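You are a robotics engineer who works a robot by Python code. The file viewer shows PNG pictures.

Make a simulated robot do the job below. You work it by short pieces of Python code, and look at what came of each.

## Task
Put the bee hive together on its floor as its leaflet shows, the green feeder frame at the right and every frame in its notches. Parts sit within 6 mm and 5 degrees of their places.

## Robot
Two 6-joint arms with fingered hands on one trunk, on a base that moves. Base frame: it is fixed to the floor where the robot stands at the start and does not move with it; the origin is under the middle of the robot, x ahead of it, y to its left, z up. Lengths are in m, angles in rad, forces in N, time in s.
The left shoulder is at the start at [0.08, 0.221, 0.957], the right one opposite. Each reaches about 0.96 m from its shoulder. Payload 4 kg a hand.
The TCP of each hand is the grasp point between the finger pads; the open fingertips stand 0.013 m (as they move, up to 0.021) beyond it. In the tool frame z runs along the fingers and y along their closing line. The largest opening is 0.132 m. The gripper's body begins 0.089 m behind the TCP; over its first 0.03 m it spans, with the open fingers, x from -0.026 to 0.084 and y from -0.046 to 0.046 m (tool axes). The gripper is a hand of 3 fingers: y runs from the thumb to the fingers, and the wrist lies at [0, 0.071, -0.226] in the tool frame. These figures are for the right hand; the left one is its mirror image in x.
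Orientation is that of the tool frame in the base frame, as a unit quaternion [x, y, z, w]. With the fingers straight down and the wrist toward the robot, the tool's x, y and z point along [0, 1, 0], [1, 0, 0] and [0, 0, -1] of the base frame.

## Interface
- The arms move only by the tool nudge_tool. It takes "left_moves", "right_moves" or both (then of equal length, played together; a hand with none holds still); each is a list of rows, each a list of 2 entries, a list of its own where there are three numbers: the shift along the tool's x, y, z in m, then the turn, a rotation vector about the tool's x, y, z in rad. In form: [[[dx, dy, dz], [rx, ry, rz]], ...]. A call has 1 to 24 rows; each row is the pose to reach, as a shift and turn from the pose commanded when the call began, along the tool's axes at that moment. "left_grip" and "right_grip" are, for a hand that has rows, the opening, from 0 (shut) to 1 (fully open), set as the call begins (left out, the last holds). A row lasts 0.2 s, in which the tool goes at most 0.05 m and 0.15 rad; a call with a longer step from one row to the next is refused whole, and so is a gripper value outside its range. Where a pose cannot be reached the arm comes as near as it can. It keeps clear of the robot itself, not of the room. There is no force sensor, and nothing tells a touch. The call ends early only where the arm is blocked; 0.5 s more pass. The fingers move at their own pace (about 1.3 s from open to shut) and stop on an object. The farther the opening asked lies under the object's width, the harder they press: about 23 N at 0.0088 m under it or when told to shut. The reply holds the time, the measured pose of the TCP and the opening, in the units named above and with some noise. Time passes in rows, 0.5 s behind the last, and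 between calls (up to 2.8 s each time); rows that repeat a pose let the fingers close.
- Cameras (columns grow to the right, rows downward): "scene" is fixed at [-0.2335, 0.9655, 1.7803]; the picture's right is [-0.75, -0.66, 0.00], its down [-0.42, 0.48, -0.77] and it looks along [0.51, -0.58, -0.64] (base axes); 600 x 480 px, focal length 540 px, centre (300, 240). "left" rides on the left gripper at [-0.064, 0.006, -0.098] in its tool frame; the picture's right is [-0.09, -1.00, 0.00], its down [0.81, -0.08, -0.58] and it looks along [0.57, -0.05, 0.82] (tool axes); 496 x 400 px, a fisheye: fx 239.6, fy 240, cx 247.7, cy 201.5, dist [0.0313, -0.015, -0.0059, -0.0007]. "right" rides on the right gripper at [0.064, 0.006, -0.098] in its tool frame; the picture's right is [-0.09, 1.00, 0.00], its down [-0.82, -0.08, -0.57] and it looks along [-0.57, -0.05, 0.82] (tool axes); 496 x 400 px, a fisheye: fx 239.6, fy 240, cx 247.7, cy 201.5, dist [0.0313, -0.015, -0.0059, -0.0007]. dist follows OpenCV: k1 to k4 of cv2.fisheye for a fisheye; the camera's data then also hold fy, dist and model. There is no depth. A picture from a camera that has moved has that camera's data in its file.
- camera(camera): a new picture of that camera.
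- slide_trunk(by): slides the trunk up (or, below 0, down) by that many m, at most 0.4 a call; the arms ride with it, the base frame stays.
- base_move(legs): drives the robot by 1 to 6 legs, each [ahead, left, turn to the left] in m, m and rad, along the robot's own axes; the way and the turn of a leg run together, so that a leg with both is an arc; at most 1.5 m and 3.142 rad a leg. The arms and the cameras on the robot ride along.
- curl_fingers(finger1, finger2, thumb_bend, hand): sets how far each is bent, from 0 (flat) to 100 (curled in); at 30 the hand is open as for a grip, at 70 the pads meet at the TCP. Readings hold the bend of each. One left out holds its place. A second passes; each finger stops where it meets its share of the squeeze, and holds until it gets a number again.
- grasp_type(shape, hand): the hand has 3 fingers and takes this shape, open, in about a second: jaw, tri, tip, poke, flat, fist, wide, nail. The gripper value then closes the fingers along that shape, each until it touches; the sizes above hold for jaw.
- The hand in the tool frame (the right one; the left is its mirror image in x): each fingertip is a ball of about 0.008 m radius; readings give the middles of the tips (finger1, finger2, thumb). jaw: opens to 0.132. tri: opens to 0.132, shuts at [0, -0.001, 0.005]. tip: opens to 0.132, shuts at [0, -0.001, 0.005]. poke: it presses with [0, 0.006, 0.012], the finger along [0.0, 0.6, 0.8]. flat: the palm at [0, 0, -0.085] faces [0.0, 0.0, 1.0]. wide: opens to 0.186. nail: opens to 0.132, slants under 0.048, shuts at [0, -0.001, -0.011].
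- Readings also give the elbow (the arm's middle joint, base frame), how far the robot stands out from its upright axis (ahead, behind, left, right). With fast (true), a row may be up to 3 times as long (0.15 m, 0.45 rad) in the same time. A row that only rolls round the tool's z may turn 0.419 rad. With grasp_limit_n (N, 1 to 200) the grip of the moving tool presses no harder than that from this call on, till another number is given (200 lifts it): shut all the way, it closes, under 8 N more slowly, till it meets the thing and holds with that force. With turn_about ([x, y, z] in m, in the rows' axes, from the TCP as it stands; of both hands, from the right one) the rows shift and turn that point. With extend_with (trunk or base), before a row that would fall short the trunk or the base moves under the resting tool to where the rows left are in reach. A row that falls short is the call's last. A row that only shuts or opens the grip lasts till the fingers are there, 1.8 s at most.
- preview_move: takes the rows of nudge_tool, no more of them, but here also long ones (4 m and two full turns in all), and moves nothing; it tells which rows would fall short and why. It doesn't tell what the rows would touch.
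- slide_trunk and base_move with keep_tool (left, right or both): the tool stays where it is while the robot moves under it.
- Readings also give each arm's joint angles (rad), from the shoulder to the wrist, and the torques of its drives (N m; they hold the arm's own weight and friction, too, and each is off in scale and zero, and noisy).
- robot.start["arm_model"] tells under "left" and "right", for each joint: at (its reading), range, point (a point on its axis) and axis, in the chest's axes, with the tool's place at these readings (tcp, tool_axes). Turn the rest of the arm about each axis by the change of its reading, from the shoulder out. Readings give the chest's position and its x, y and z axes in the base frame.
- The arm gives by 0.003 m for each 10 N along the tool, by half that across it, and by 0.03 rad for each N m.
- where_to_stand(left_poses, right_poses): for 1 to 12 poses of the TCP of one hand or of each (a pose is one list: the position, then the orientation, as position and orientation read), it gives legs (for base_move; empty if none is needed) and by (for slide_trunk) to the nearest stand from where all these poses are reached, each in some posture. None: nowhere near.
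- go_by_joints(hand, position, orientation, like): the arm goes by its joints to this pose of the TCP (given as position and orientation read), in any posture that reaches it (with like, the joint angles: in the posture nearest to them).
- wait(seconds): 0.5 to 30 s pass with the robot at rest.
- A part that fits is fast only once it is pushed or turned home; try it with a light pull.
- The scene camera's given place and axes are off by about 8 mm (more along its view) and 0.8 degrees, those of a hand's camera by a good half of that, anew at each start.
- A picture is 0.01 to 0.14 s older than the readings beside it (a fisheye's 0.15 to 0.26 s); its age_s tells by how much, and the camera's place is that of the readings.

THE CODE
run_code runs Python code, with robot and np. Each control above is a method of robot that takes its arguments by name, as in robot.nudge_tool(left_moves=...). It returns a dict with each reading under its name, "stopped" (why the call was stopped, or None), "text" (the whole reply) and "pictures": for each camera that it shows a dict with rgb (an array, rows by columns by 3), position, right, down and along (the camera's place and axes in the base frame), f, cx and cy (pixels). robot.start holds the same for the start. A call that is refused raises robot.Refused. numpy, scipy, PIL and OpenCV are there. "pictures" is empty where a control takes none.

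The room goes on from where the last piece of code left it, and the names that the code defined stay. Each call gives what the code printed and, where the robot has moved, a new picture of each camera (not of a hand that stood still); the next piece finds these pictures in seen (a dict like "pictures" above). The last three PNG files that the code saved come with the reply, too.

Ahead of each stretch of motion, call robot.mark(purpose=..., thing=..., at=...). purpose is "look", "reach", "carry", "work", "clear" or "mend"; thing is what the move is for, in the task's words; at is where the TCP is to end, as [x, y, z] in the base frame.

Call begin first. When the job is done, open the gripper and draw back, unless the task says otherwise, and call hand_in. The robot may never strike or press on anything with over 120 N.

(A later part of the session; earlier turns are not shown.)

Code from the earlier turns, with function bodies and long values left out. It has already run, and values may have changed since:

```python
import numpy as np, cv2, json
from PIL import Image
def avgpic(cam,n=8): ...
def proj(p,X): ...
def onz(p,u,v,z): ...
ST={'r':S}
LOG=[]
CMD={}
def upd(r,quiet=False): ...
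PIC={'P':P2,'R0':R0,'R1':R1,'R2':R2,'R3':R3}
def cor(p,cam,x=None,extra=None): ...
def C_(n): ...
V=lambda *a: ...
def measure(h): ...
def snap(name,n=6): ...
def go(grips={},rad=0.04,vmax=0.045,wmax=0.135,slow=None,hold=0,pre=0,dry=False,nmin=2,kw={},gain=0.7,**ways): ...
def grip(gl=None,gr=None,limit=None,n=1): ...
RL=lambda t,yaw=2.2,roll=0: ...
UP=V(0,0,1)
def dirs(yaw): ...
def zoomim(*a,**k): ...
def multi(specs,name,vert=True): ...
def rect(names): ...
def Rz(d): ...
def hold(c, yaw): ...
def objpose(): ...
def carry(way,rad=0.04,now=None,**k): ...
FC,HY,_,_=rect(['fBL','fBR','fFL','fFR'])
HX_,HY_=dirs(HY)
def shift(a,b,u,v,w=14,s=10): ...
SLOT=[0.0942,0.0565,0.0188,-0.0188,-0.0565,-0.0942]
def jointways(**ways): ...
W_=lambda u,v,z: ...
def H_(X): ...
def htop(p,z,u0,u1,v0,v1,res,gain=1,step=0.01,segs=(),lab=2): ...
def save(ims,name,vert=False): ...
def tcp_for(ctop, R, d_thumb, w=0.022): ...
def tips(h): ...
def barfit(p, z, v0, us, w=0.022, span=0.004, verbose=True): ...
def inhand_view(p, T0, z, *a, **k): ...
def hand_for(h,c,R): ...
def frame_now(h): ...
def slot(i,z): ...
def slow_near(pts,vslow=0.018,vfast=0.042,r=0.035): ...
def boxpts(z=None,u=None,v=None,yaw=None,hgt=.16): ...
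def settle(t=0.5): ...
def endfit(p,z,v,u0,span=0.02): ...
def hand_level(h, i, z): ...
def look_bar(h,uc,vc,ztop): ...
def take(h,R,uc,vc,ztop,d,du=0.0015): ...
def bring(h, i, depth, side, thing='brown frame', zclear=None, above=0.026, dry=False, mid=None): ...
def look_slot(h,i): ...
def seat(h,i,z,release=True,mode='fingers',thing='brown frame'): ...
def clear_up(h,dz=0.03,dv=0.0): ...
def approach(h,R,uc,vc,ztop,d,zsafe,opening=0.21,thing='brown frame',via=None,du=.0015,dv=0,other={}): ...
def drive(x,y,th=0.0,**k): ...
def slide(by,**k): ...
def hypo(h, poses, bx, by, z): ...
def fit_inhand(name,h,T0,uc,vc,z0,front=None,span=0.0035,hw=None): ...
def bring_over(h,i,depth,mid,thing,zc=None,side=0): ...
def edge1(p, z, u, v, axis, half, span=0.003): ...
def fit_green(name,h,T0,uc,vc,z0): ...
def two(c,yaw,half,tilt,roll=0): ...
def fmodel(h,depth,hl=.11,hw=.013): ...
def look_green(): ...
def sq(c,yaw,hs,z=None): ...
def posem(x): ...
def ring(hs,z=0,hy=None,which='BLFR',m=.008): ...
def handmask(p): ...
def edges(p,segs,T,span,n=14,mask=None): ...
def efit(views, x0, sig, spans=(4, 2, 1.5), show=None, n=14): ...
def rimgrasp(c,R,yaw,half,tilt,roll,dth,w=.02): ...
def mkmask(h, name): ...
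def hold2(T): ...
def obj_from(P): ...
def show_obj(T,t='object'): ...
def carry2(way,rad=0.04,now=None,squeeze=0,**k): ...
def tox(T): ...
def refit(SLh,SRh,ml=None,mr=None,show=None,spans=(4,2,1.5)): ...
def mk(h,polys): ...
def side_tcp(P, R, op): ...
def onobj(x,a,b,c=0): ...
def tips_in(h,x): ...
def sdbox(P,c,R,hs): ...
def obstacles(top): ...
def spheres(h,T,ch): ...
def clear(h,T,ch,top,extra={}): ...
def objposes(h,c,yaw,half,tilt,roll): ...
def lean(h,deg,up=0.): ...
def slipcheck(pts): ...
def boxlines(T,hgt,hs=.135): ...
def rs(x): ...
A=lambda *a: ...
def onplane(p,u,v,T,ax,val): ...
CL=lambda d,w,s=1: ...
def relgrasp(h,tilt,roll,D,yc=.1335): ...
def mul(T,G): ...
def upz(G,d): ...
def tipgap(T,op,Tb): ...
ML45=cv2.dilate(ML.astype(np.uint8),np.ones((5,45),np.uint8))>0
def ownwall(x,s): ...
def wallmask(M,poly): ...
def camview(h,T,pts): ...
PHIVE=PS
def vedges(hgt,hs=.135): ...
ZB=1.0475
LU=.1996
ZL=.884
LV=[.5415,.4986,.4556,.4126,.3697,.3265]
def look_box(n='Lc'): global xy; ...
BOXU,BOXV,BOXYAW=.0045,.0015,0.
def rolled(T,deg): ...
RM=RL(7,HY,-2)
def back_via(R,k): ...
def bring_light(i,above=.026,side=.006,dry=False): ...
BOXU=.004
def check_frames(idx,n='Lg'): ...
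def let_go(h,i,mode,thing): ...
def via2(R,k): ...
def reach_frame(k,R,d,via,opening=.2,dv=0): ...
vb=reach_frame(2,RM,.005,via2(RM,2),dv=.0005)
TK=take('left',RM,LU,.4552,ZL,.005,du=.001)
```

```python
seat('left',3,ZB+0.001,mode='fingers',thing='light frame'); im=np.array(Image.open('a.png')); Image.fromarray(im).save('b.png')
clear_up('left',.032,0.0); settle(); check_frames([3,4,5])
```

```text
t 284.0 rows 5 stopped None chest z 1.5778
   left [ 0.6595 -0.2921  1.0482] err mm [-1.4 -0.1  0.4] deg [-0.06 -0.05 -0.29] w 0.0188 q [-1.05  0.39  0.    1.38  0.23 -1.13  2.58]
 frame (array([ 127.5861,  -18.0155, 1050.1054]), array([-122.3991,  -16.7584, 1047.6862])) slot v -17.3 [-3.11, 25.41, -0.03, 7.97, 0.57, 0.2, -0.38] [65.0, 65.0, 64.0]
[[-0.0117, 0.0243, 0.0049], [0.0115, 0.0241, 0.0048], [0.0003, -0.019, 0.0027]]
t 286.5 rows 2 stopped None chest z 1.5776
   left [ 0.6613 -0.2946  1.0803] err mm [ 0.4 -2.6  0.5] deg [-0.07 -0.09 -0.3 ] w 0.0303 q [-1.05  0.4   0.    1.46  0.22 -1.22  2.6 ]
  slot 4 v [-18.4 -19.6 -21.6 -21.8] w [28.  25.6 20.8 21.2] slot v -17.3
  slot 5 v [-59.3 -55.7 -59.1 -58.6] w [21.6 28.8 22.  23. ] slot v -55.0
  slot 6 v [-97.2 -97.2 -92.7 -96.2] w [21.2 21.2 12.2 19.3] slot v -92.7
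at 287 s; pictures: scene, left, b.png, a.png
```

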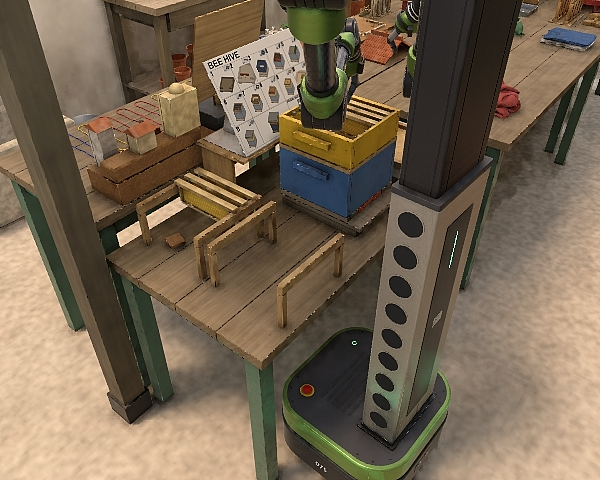

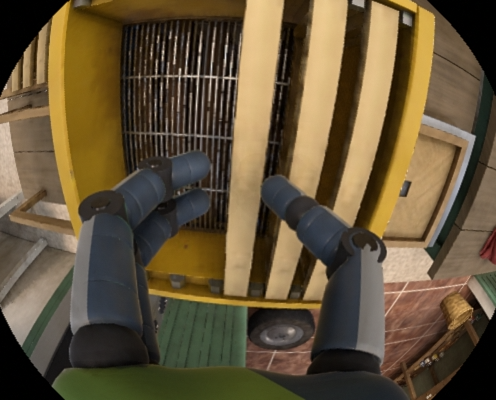

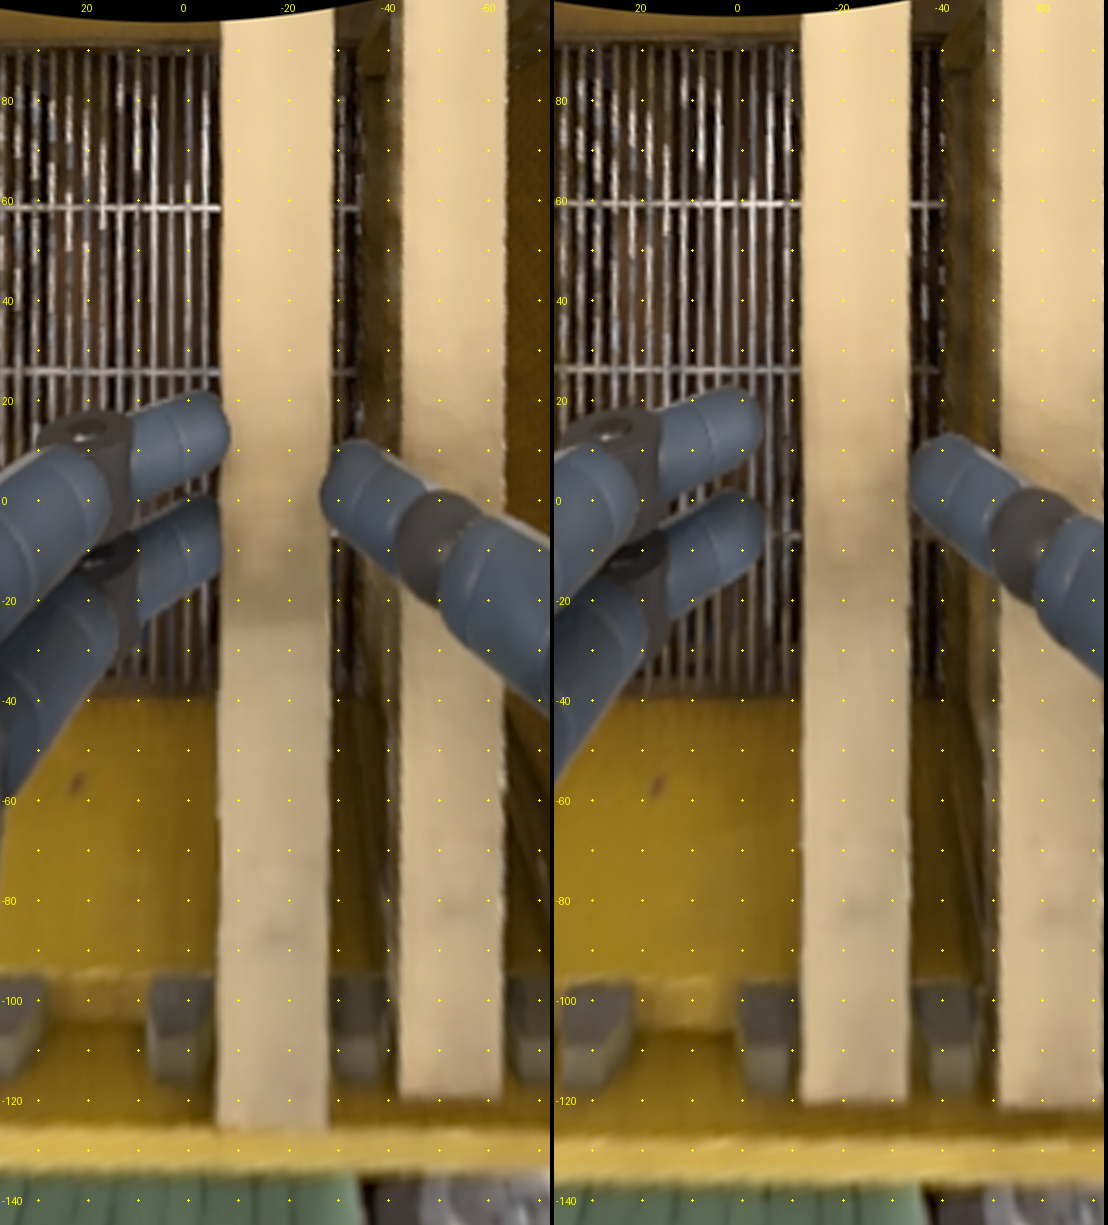

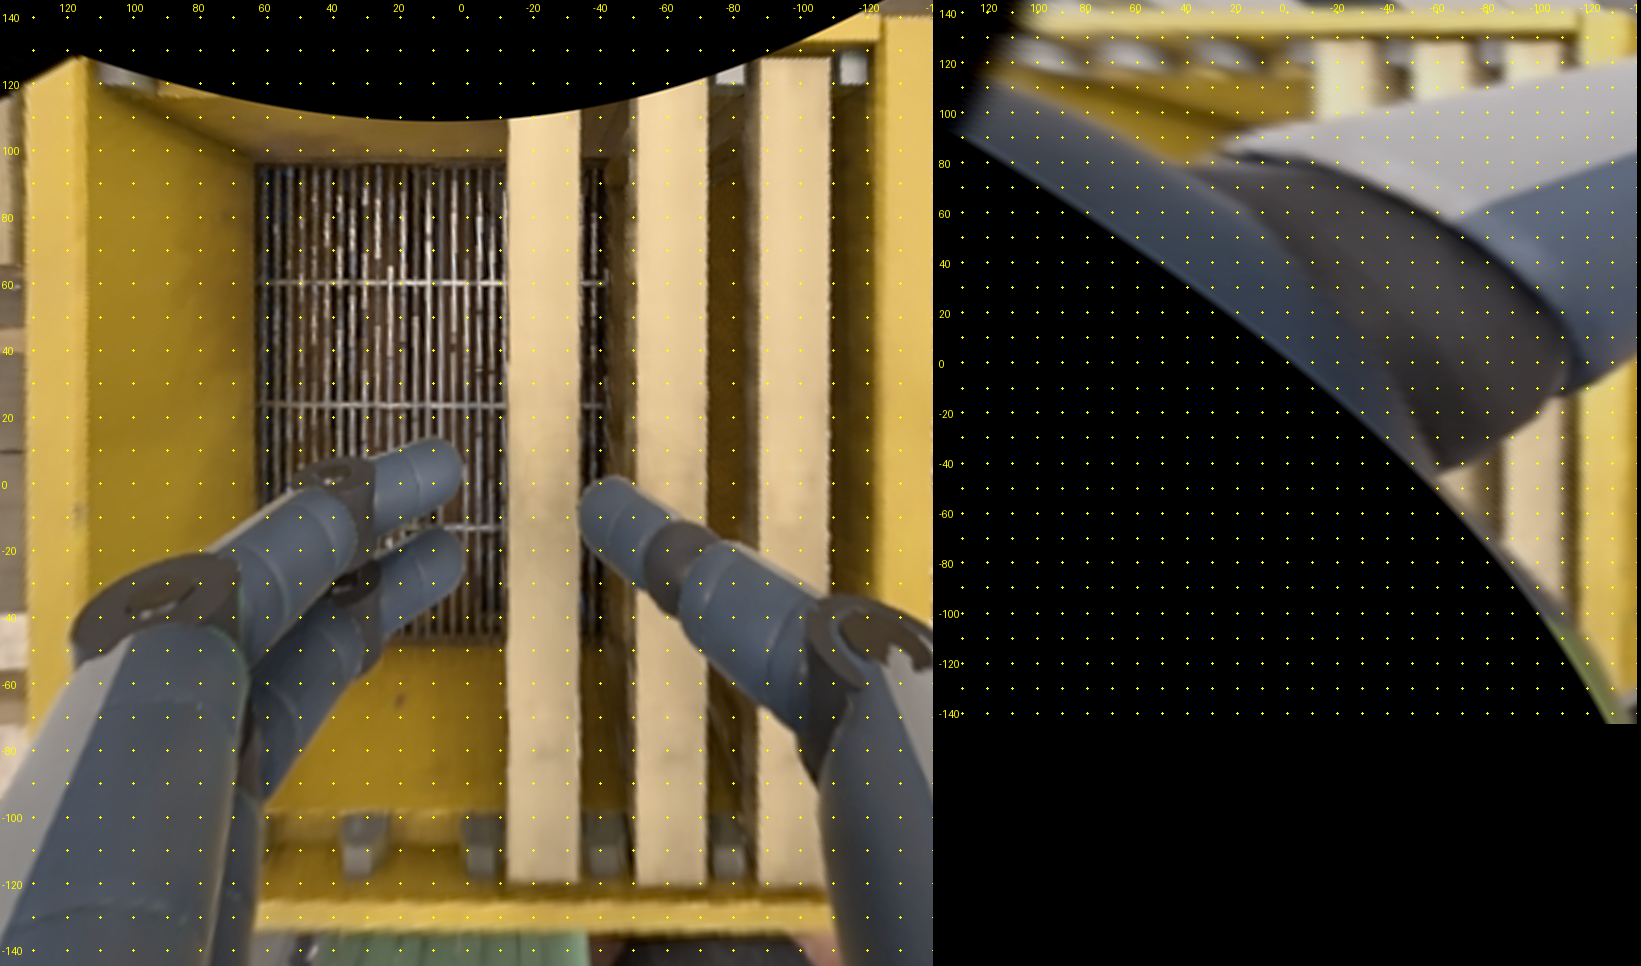

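```python
PS=cor(avgpic('scene',12),'scene')
for nm,p in dict(yFL=(351,143),yFR=(397,112),yBL=(279,117),yFRb=(396,134),yFLb=(349,166),exFL=(349,172),bFL=(347,215),cleat=(326,147),bcleat=(326,177)).items(): print(nm,shift(PHIVE,PS,*p,w=5,s=4))
for r_ in LOG[-7:]: print(r_['time'],r_['robot x, y, heading'],r_['chest position'],r_['left_position'],r_['right_position'],r_['left_joint angles'][:2],r_['left_joint torques'][0])
multi([(PHIVE,335,95,410,185,10,{}),(PS,335,95,410,185,10,{})],'a.png',False)
```

```text
yFL (array([ 0.4, -0.9]), 0.78)
yFR (array([-3.5,  1.8]), 0.45)
yBL (array([ 0.1, -0.1]), 0.72)
yFRb (array([0.2, 0.6]), 0.84)
yFLb (array([ 1.3, -0.9]), 0.5)
exFL (array([ 0.2, -0.1]), 0.6)
bFL (array([-0., -0.]), 0.97)
cleat (array([-0.2, -0.9]), 0.53)
bcleat (array([-0.1, -0. ]), 0.91)
277.6 [0.2909, -0.0017, 0.001] [0.2926, 0.0006, 1.5768] [0.8411, 0.1873, 0.8834] [0.6618, -0.6412, 1.1477] [0.061, 0.204] -2.99
282.2 [0.2909, -0.0017, 0.001] [0.2924, -0.0023, 1.5778] [0.6604, -0.29, 1.0754] [0.6616, -0.6416, 1.1475] [-1.042, 0.389] -2.41
282.7 [0.2909, -0.0017, 0.001] [0.2925, -0.0023, 1.5778] [0.66, -0.29, 1.0753] [0.6617, -0.6416, 1.1475] [-1.042, 0.389] -3.04
284.0 [0.2909, -0.0017, 0.001] [0.2923, -0.0018, 1.5778] [0.6593, -0.2925, 1.0485] [0.6616, -0.6412, 1.1477] [-1.047, 0.387] -3.11
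285.4 [0.2909, -0.0018, 0.001] [0.291, -0.0027, 1.5776] [0.6606, -0.2942, 1.0478] [0.6619, -0.6423, 1.1462] [-1.047, 0.389] -2.55
286.5 [0.2909, -0.0016, 0.001] [0.2908, -0.0022, 1.5776] [0.6617, -0.2946, 1.0801] [0.6612, -0.6411, 1.1473] [-1.047, 0.401] -2.64
287.1 [0.2909, -0.0017, 0.001] [0.2917, -0.0026, 1.5763] [0.6617, -0.2945, 1.0801] [0.6612, -0.6409, 1.1474] [-1.047, 0.401] -2.68
at 287 s; pictures: a.png
```

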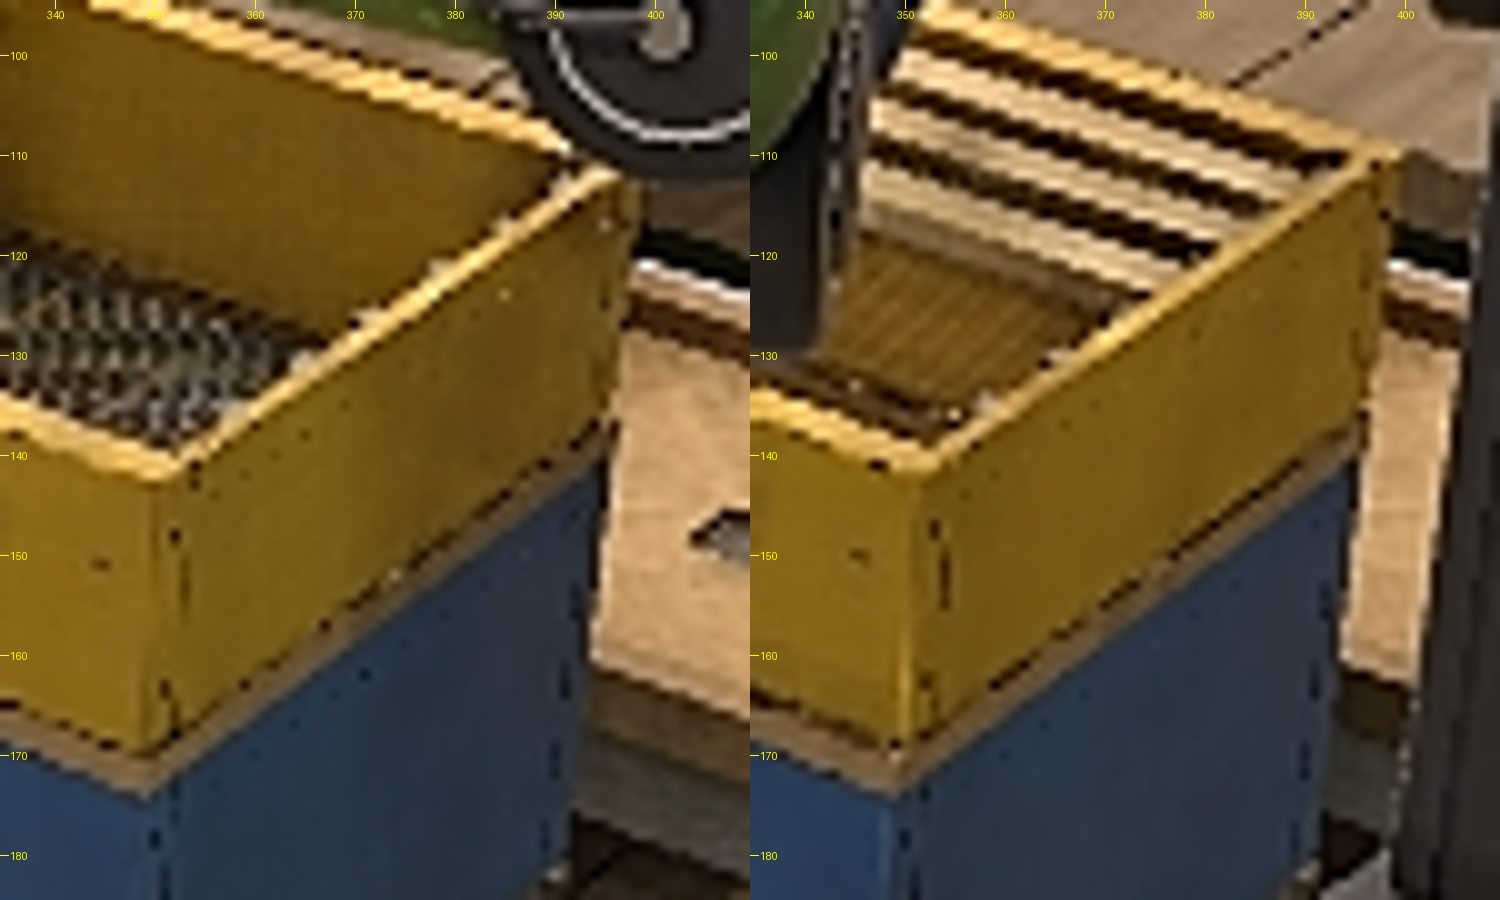

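```python
def let_go(h,i,mode,thing):
    robot.mark(purpose='clear',thing=thing,at=(CMD[h][0]+UP*.035).tolist()); v=BOXV+SLOT[i]
    if mode=='fingers':
        upd(robot.curl_fingers(finger1=60.5,finger2=60.5,hand=h),True); measure(h)
    else: grip(**{'gl' if h=='left' else 'gr':mode})
    n=h[0].upper()+'f'; snap(n); print(ST['r'][h+'_fingertips'])
    return [htop(C_(n),ZB-.002,-.145,.1,v-.055,v+.055,.0002,1.3)]
YI=[(A(.06,.135,0),A(-.11,.135,0)),(A(.06,.117,0),A(-.11,.117,0)),(A(.1,-.135,0),A(-.11,-.135,0)),(A(.1,-.117,0),A(-.11,-.117,0)),(A(-.135,.11,0),A(-.135,-.11,0)),(A(-.127,.11,0),A(-.127,-.11,0))]
def boxfit(n,v0,mask=ML45,show=None): return efit([(C_(n),YI,mask)],[*W_(BOXU,v0,ZB),HY,0,0],[.02,.02,.002,5,.2,.2],spans=(3,2,1.5),show=show)
xy=boxfit('Lg',-.0045); v0=H_(xy[:3])[1]; u0=H_(xy[:3])[0]
RP=RL(7,HY,0); th=RP@V(0,-.0278,.004)
g=W_(u0,v0+.117-.008-.003,ZB-.009)-th
robot.mark(purpose='mend',thing='yellow super box',at=(g+HY_*.0105).tolist())
go(left=[(g+UP*.04,RP),(g,RP)],rad=[0,.02,0],slow=slow_near([g],.012,.04,.02),grips={'left':.3}); settle(); print(tips('left')*1000)
snap('Lh'); xy=boxfit('Lh',v0,show=700)
```

```text
px res by edge [(0, 7, 0.02), (1, 6, -0.02), (2, 8, -0.09), (3, 7, 0.03), (4, 5, -0.1), (5, 5, 0.1)]
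 pose [ 0.6598 -0.2778  1.0464] hive [   3.    -4.2 1046.4] yaw-HY -0.08 roll 0.00 pitch -0.01
t 288.8 rows 6 stopped None chest z 1.5781
   left [ 0.6554 -0.1424  1.0425] err mm [0.6 1.7 0. ] deg [ 0.28 -0.21  0.07] w 0.039 q [-0.86  0.03  0.    1.83  0.35 -1.25  2.41]
[[  15.1183  159.5423 1039.618 ]
 [  -8.5637  159.6315 1034.7999]
 [   3.5832  102.2307 1038.7206]]
   px res by edge [(0, 12, 0.05), (1, 4, -1.03), (2, 4, -0.13), (3, 5, 0.48), (4, 4, -0.33), (5, 4, 0.28)]
 pose [ 0.6602 -0.2775  1.0473] hive [   3.4   -3.9 1047.3] yaw-HY -0.07 roll -0.01 pitch 0.01
at 289 s; pictures: scene, left, a.png
```

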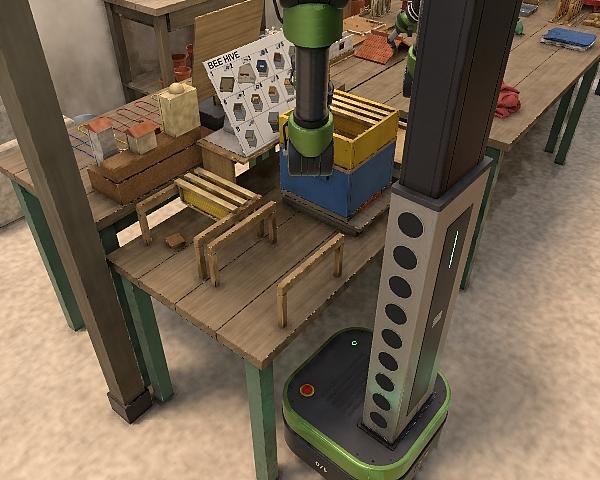

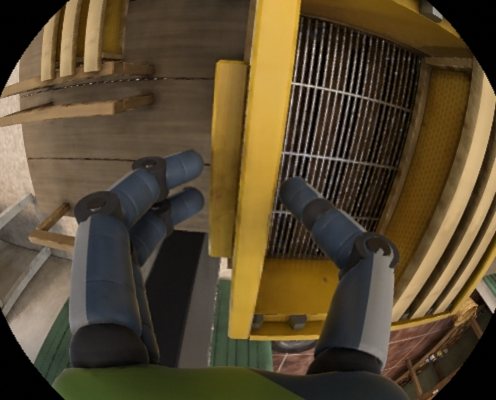

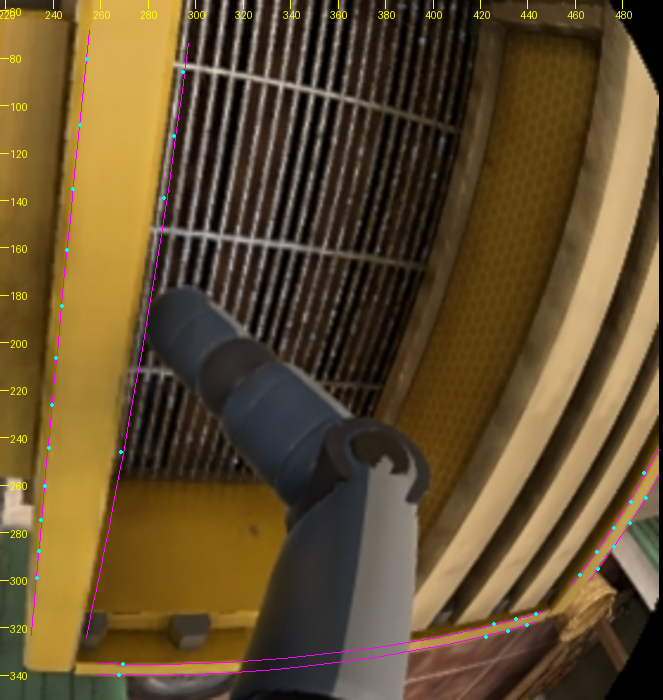

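```python
snap('Rp'); R0_=C_('Rp'); raw0=PIC['Rp']
def boxshift():
    snap('Rp'); out=[]
    for X in [W_(.068,-.155,ZB-.025),W_(-.062,-.155,ZB-.025),W_(-.132,-.139,ZB),W_(-.132,-.139,ZB-.085),W_(-.062,-.15,.905)]:
        uv=proj(R0_,X); s,c_=shift(raw0,PIC['Rp'],*uv,w=8,s=6); d=H_(onz(R0_,*(uv+s),X[2]))-H_(X); out.append(((d[:2]*1000).round(1).tolist(),c_))
    print(out)
c=CMD['left']; go(left=[(c[0]+HY_*.0112,c[1])],vmax=.004,gain=0); boxshift(); print(tips('left')*1000)
PS=cor(avgpic('scene',12),'scene')
for nm,p in dict(yFL=(351,143),yFRb=(396,134),yFLb=(349,166),exFL=(349,172),bFL=(347,215)).items(): print(nm,shift(PHIVE,PS,*p,w=5,s=4))
multi([(PHIVE,335,95,410,185,10,{}),(PS,335,95,410,185,10,{})],'a.png',False)
```

```text
t 290.7 rows 4 stopped None chest z 1.5781
   left [ 0.6541 -0.1329  1.0424] err mm [-0.7 -1.5 -0.1] deg [-0.08  0.    0.08] w 0.0406 q [-0.84  0.01  0.    1.86  0.36 -1.26  2.4 ]
[([-1.2, 2.5], 0.98), ([-0.2, 2.9], 0.93), ([-0.1, -0.1], 0.98), ([0.7, -0.1], 0.97), ([-1.2, 3.3], 0.87)]
[[  14.2919  168.9405 1039.3662]
 [  -9.3936  168.9954 1034.5646]
 [   2.4757  110.015  1038.1254]]
yFL (array([ 0.5, -0. ]), 0.76)
yFRb (array([0.1, 0.1]), 0.88)
yFLb (array([3.3, 3.1]), 0.45)
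exFL (array([ 0.5, -0.1]), 0.62)
bFL (array([-0., -0.]), 0.95)
at 291 s; pictures: scene, left, a.png
```

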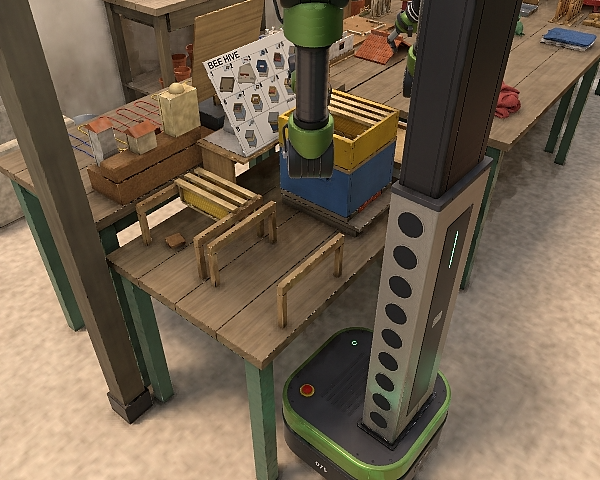

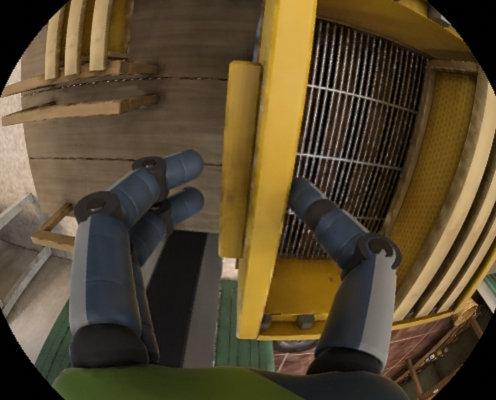

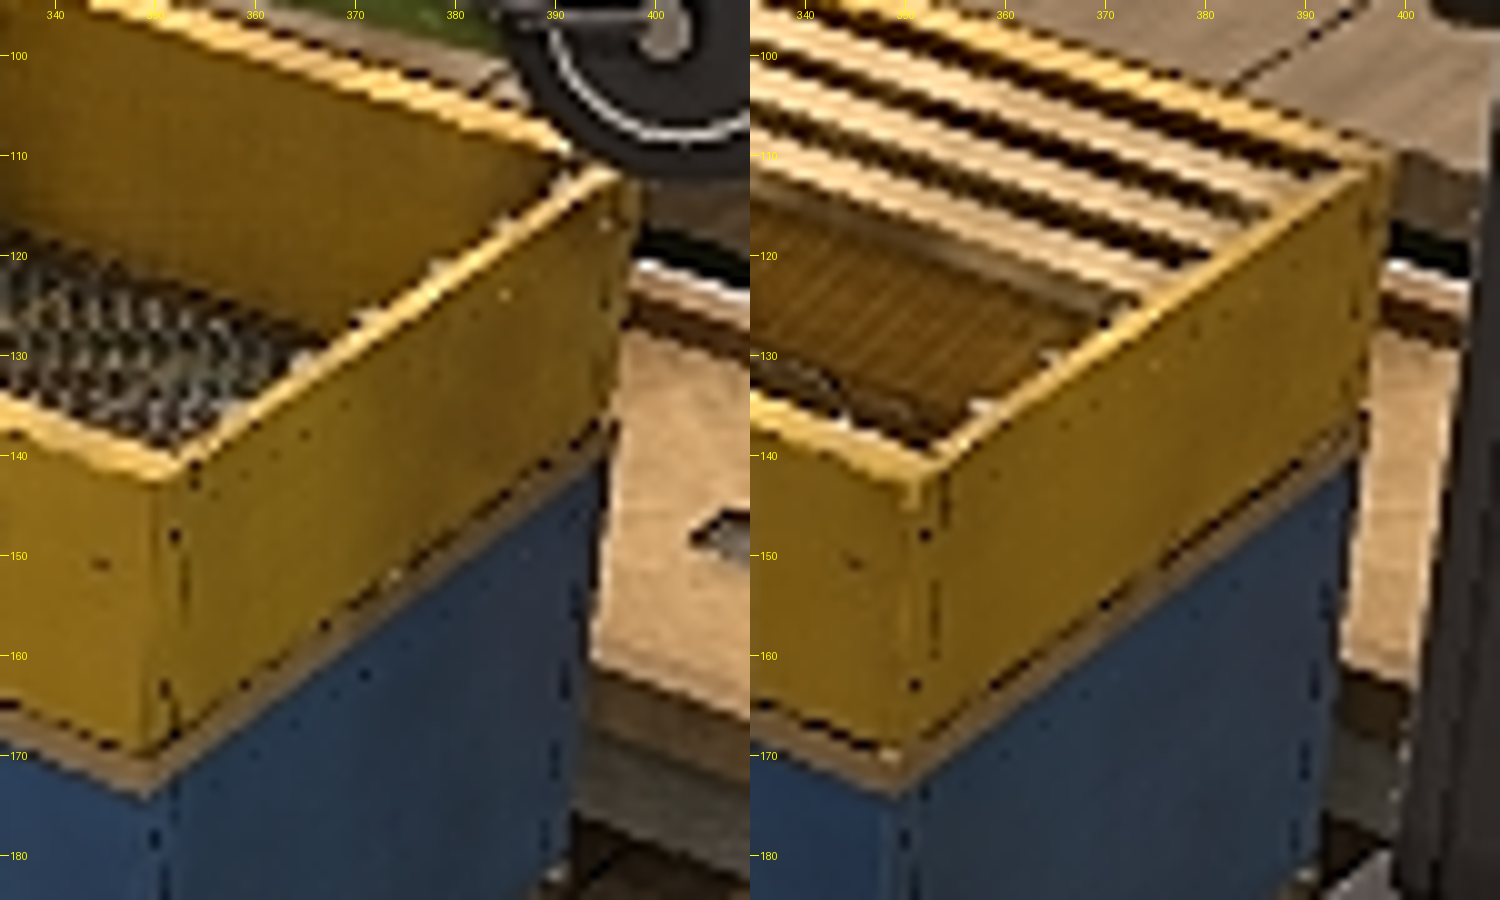

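```python
save([htop(R0_,ZB-.0025,.07,.15,-.15,.03,.0002,1.3),htop(C_('Rp'),ZB-.0025,.07,.15,-.15,.03,.0002,1.3)],'a.png',True)
YF=[(A(-.135,.135,-.008),A(-.135,.135,-.082)),(A(-.135,-.135,-.008),A(-.135,-.135,-.082)),(A(-.03,.135,0),A(-.125,.135,0)),(A(-.03,.135,-.09),A(-.125,.135,-.09)),(A(0,-.135,0),A(-.09,-.135,0)),(A(-.135,.125,0),A(-.135,-.1,0)),(A(-.135,.125,-.09),A(-.135,-.125,-.09))]
for P_ in (PHIVE,PS): efit([(P_,YF)],[*W_(.003,.001,1.0475),HY,0,0],[1e-2,1e-2,1e-5,1e-3,1e-3,1e-3],spans=(2,1.5))
print(shift(PHIVE,PS,344.5,151,w=3,s=3))
save([htop(C_('Lh'),ZB,-.14,.09,.08,.17,.0002,1.3),htop((snap('Li'),C_('Li'))[1],ZB,-.14,.09,.08,.17,.0002,1.3)],'b.png')
```

```text
px res by edge [(0, 12, -0.15), (1, 13, 0.05), (2, 14, 0.03), (3, 14, 0.73), (4, 14, -0.17), (5, 12, -0.12), (6, 14, 0.28)]
 pose [ 0.6604 -0.2718  1.0475] hive [   3.8    1.7 1047.5] yaw-HY -0.00 roll 0.00 pitch -0.00
   px res by edge [(0, 11, 1.03), (1, 13, 0.02), (2, 10, 0.05), (3, 9, 0.75), (4, 14, -0.27), (5, 12, -0.09), (6, 14, 0.26)]
 pose [ 0.6606 -0.2738  1.0475] hive [   3.9   -0.2 1047.5] yaw-HY 0.00 roll 0.00 pitch -0.00
(array([ 0.4, -0.1]), 0.81)
at 291 s; pictures: a.png, b.png
```

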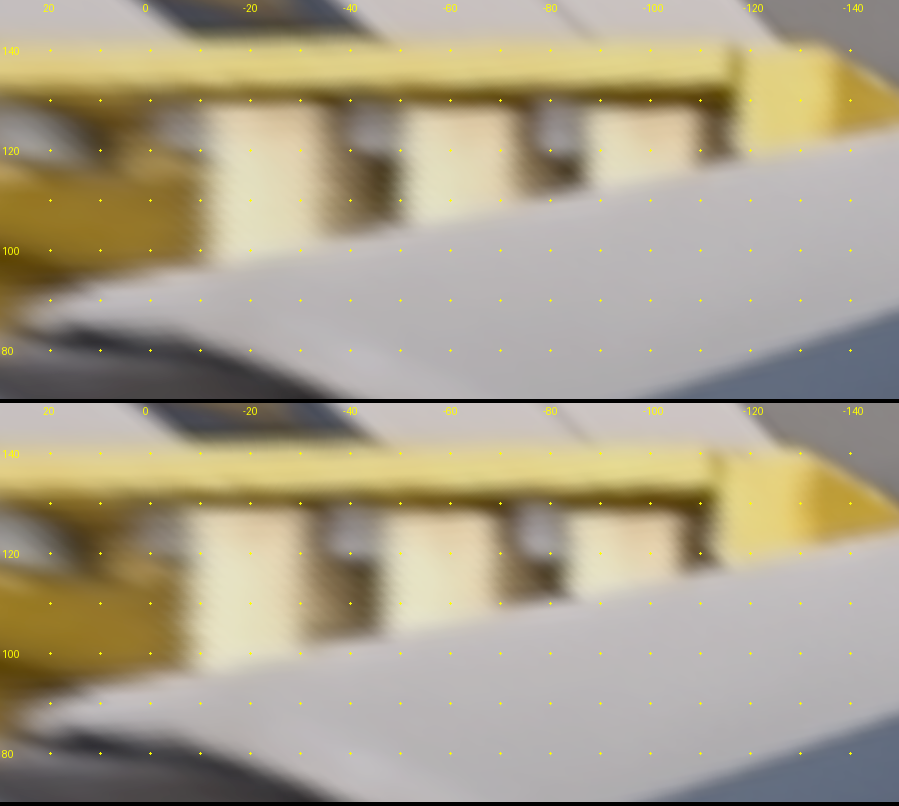

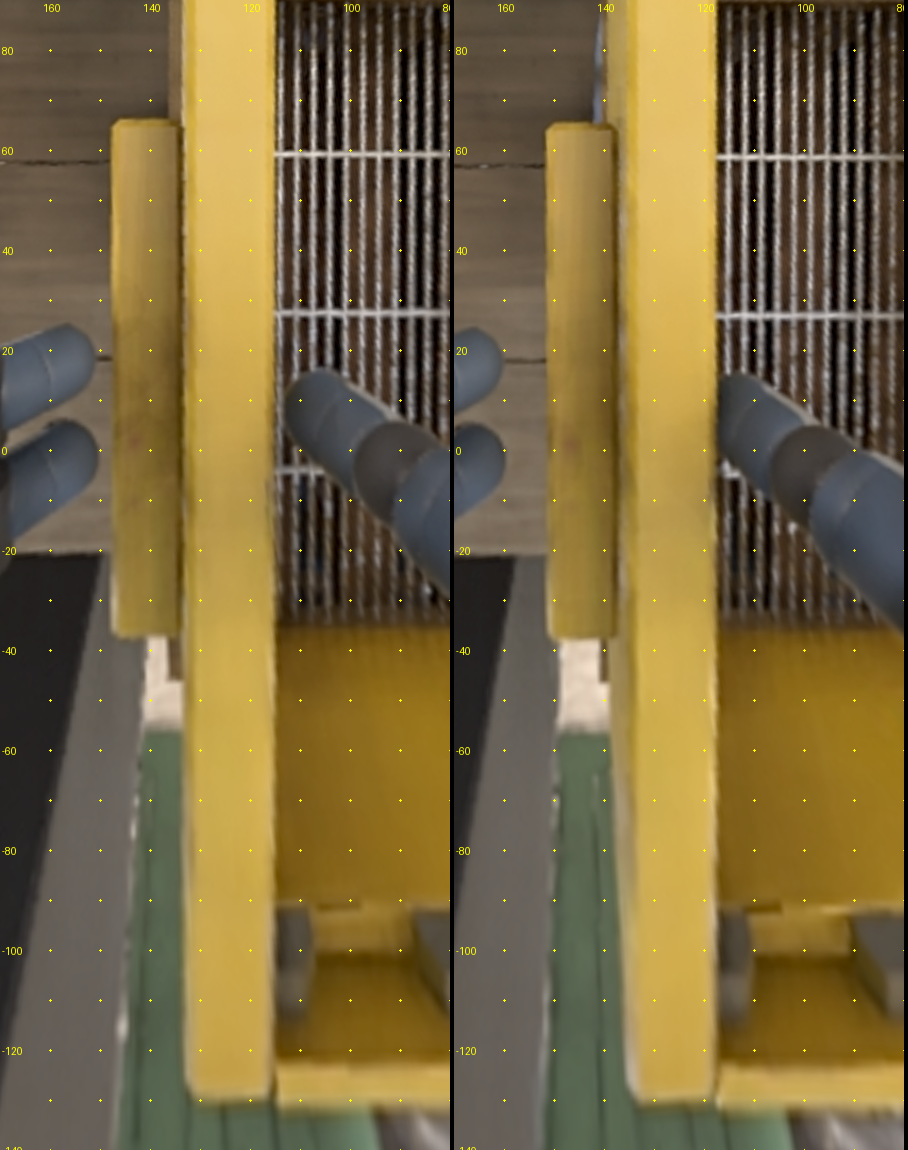

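```python
BOXV=0.0; BOXU=.0038; LV[3]=.4122
c=CMD['left']; robot.mark(purpose='clear',thing='yellow super box',at=(c[0]+UP*.04).tolist())
go(left=[(c[0]-HY_*.005+UP*.003,c[1]),(c[0]-HY_*.005+UP*.036,c[1])],rad=[0,.003,0],vmax=.016)
vb=reach_frame(3,RM,.005,[(W_(.07,.27,ZB+.035),RM)],dv=.0005); print(vb)
```

```text
t 292.3 rows 3 stopped None chest z 1.5781
   left [ 0.6534 -0.1357  1.0784] err mm [-1.6  0.7 -0.1] deg [ 0.02 -0.01 -0.01] w 0.0387 q [-0.85  0.04  0.    1.93  0.34 -1.35  2.44]
t 295.2 rows 12 stopped None chest z 1.5762
   left [0.8421 0.1449 0.9005] err mm [-0.7 -0.4 -1.1] deg [-0.32  0.14  0.26] w 0.028 q [-0.03  0.19  0.    1.22  0.69 -1.31  1.45]
   u 270  L 421.6 (12.5)  R 400.1 (12.2)  w 21.5  mid 410.8
   u 250  L 421.2 (11.5)  R 400.0 (12.5)  w 21.2  mid 410.6
   u 230  L 421.6 (10.8)  R 400.0 (10.5)  w 21.6  mid 410.8
   u 150  L 421.0 (8.5)  R 399.7 (8.4)  w 21.3  mid 410.3
   u 125  L 421.2 (10.3)  R 399.5 (10.7)  w 21.7  mid 410.3
   u 100  L 420.5 (12.1)  R 399.6 (8.6)  w 20.9  mid 410.1
 bar v 410.9 yaw 0.19 end -125.1 -> top is 0.1 mm higher than taken
[[211.6769 433.3493 896.5892]
 [187.5394 433.5987 894.607 ]
 [200.3119 389.4534 895.813 ]]
(np.float64(0.41085872159555326), np.float64(0.19276559463443382), np.float64(7.102066880039954e-05))
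at 296 s; pictures: scene, left, a.png
```

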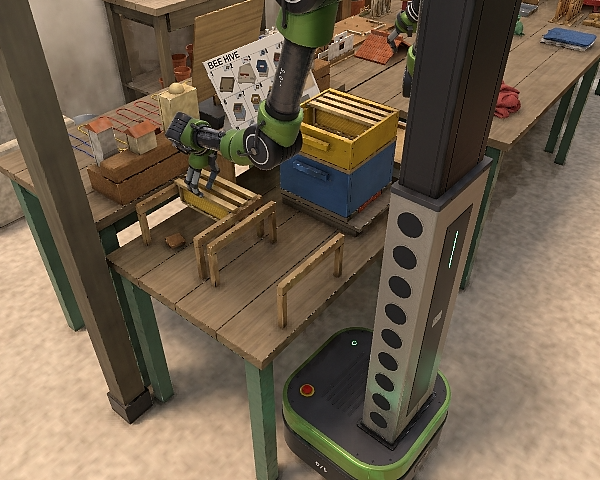

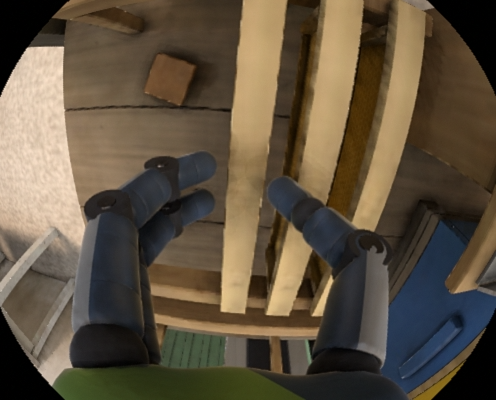

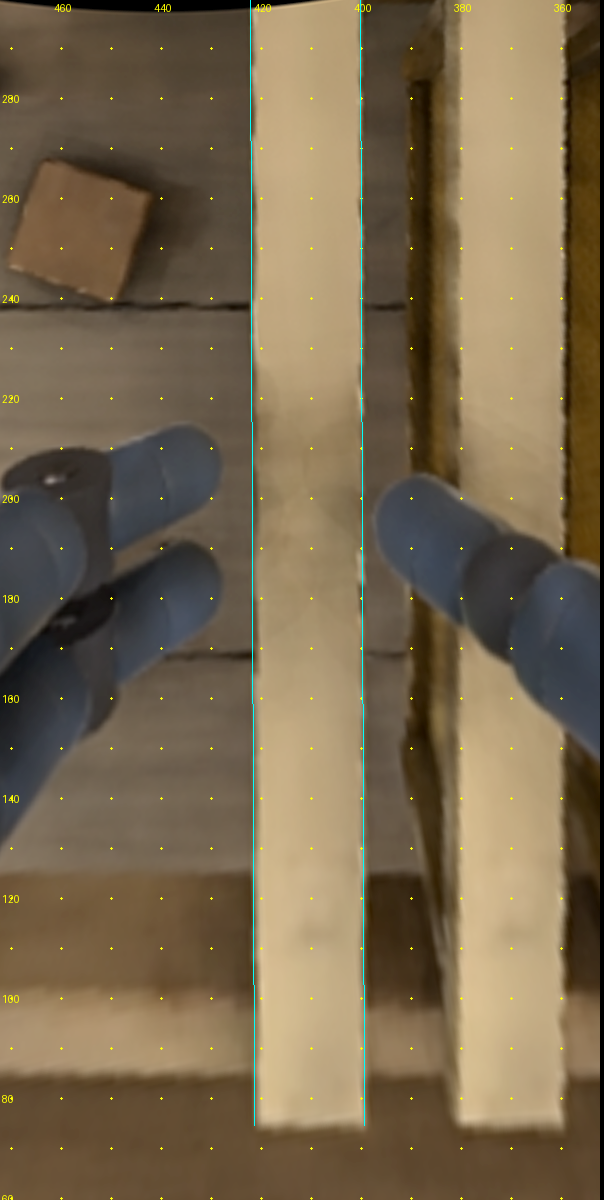

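```python
PIC['Lcov3']=PIC['Lt']
TK=take('left',RM,LU,.4108,ZL,.005,du=.001)
if TK is not None and ST['r']['left_width']>.015: bring_light(2)
```

```text
t 297.6 rows 2 stopped None chest z 1.5762
   left [0.8428 0.1412 0.8829] err mm [-0.1 -2.2 -0.7] deg [ 0.03  0.11 -0.21] w 0.0254 q [-0.04  0.22  0.    1.14  0.69 -1.26  1.41]
[[212.163  429.702  879.3398]
 [188.0297 430.1593 877.3434]
 [200.9957 386.8488 877.0794]]
t 298.8 left [0.8429 0.1411 0.8826] w 0.0201 [[-0.0123, 0.0174, 0.0054], [0.012, 0.0171, 0.0054], [-0.0001, -0.0158, 0.0039]] [-2.59, 20.23, 0.02, 7.99, 0.82, -0.28, -0.38]
[[212.8081 425.9278 879.424 ]
 [188.6877 425.6958 876.4691]
 [200.5744 392.7291 878.1935]]
 in hand: dv -0.7 mm dz 0.6 mm yaw -0.12 pitch(front up) 0.24; end -126.9; res [ 0.8 -0.6  0.3 -0.6  1.3 -0.5 -0.2 -0.1  0.  -0.3  0.5 -0.  -0.2  0.3 -0.1  1.   0.1]
 check left min margin 0.35 at 9/19 lowest elbow [0.407  0.202  1.2021]
rows 19 every row is in reach
t 303.3 rows 19 stopped None chest z 1.5782
   left [ 0.6596 -0.2559  1.0708] err mm [-0.7  0.4 -0.9] deg [ 0.1  -0.06 -0.09] w 0.0201 q [-1.01  0.31  0.    1.56  0.24 -1.24  2.57]
 in hand: dv -0.9 mm dz 0.3 mm yaw -0.21 pitch(front up) 0.14; end -126.0; res [ 0.2 -0.5  0.1 -0.   0.6 -0.3  0.3 -0.2  0.1 -0.5  0.3  0.   0.  -0.2  0.   0.5  0. ]
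 frame (array([ 128.247 ,   18.5081, 1072.0928]), array([-121.7515,   19.264 , 1072.5506]))  slot v 18.8
[[  16.4319   35.158  1067.5974]
 [  -7.6868   34.9095 1064.6304]
 [   4.2193    1.9511 1066.3799]]
at 304 s; pictures: scene, left, a.png, b.png
```

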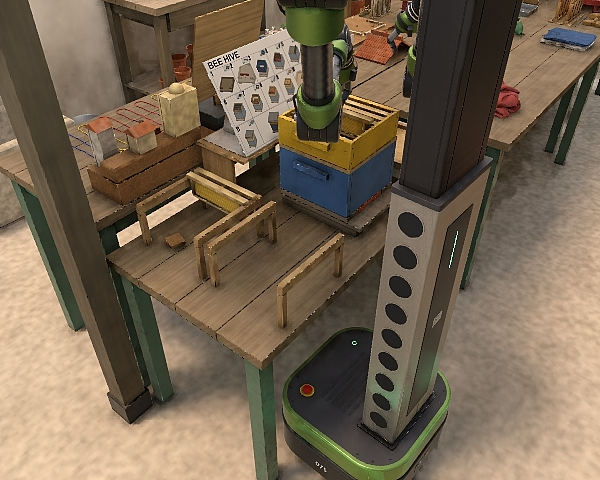

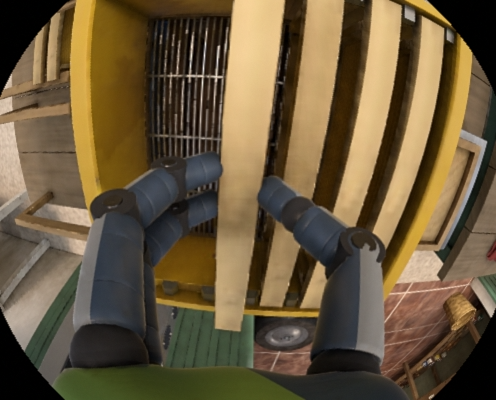

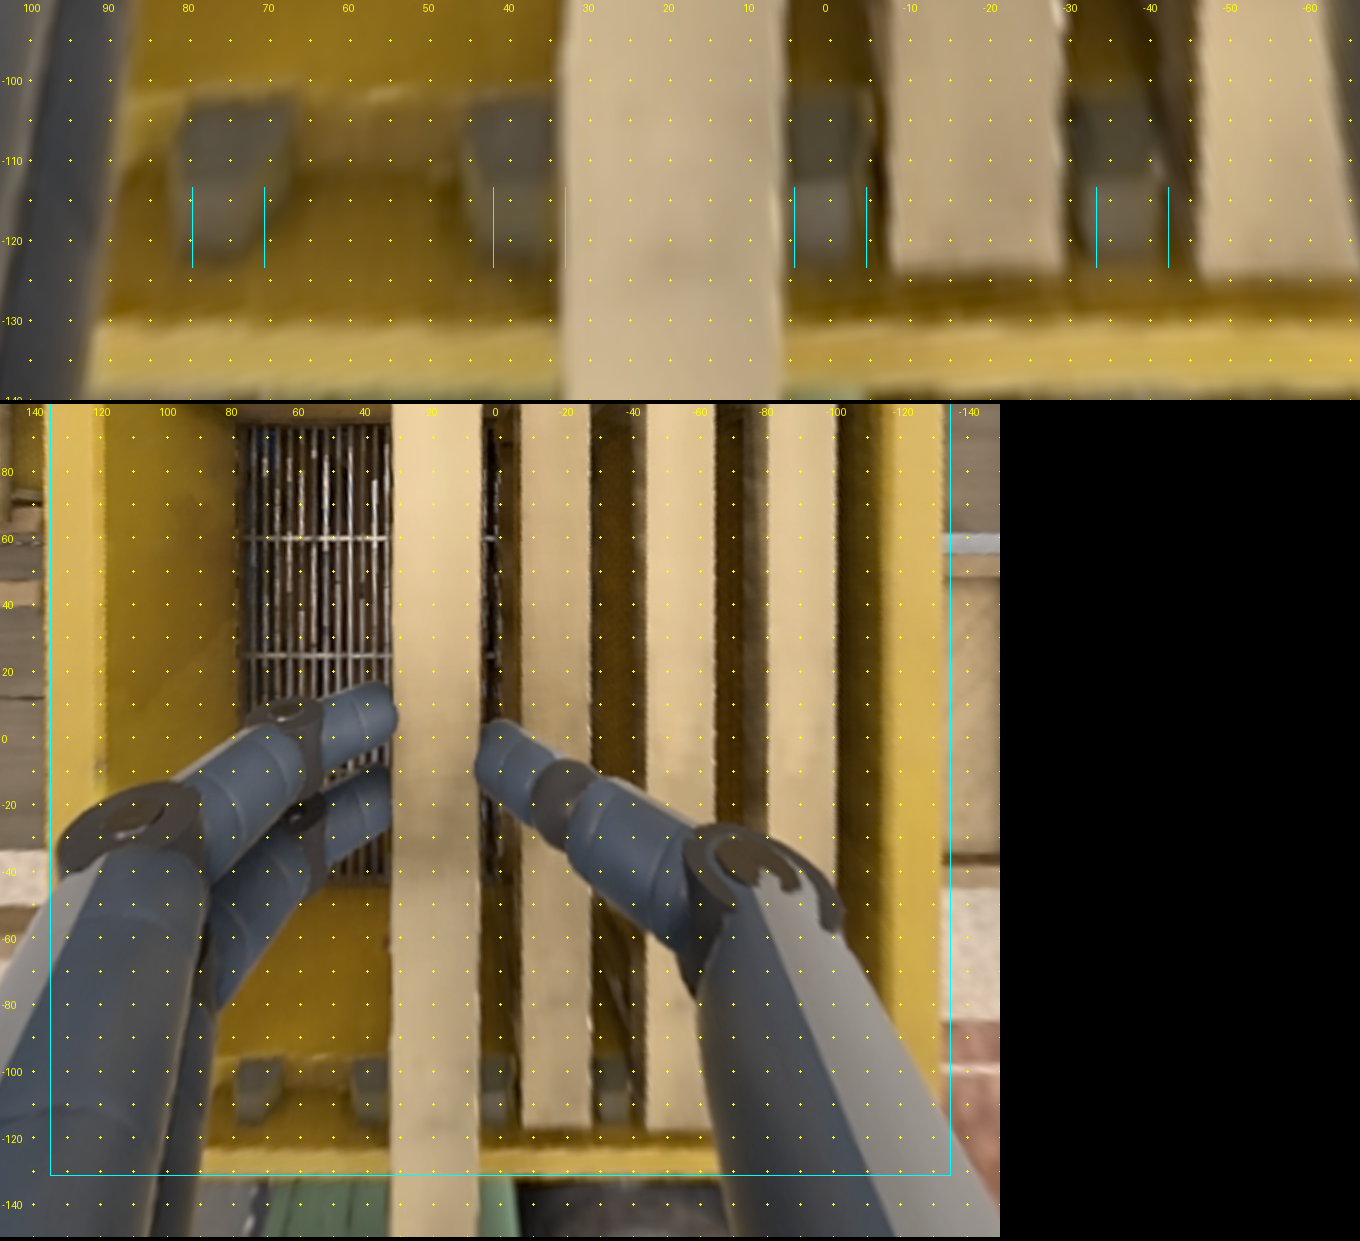

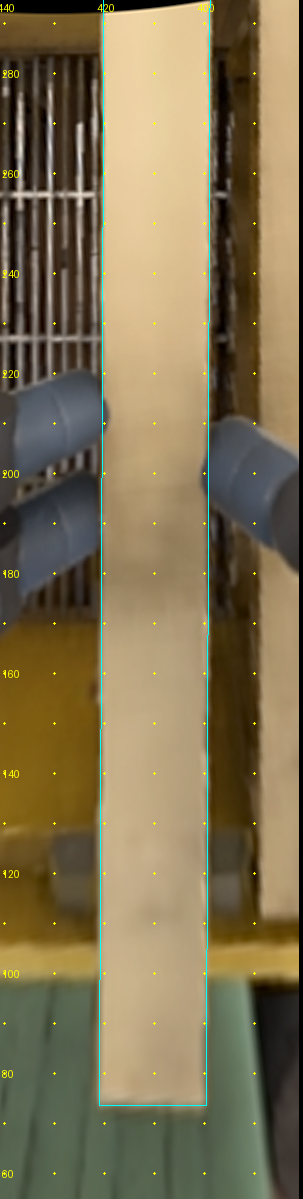

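```python
BOXV=.0012; BOXU=.0042
seat('left',2,ZB+0.0025,mode='fingers',thing='light frame'); im=np.array(Image.open('a.png')); Image.fromarray(im).save('b.png')
clear_up('left',.032,0.0); settle(); check_frames([2,3,4,5])
```

```text
t 304.9 rows 4 stopped None chest z 1.5782
   left [ 0.661  -0.2559  1.0472] err mm [ 0.4 -1.1 -1.3] deg [-0.07  0.06  0.29] w 0.0201 q [-1.01  0.3   0.    1.51  0.25 -1.18  2.56]
 frame (array([ 129.5745,   19.5069, 1048.2976]), array([-120.4211,   18.2529, 1049.0768])) slot v 20.0 [-3.16, 22.85, -0.17, 8.0, 0.49, 0.11, -0.38] [65.0, 65.0, 64.0]
[[-0.0115, 0.0237, 0.0046], [0.0119, 0.024, 0.0046], [-0.0001, -0.0158, 0.0039]]
t 306.8 rows 2 stopped None chest z 1.5781
   left [ 0.6613 -0.2547  1.08  ] err mm [ 0.7  0.1 -0.5] deg [-0.04  0.03  0.32] w 0.0277 q [-1.01  0.32  0.    1.58  0.24 -1.26  2.58]
  slot 3 v [21.8 23.1 22.  22.3] w [21.5 24.1 20.9 21.4] slot v 20.0
  slot 4 v [-16.8 -16.8 -17.1 -17. ] w [20.9 21.  21.1 21. ] slot v -17.6
  slot 5 v [-54.7 -54.6 -53.8 -54.5] w [20.8 20.9 19.3 20.6] slot v -55.3
  slot 6 v [-91.8 -91.8 -88.5 -96.6] w [20.8 20.7 21.2 23. ] slot v -93.0
at 307 s; pictures: scene, left, b.png, a.png
```

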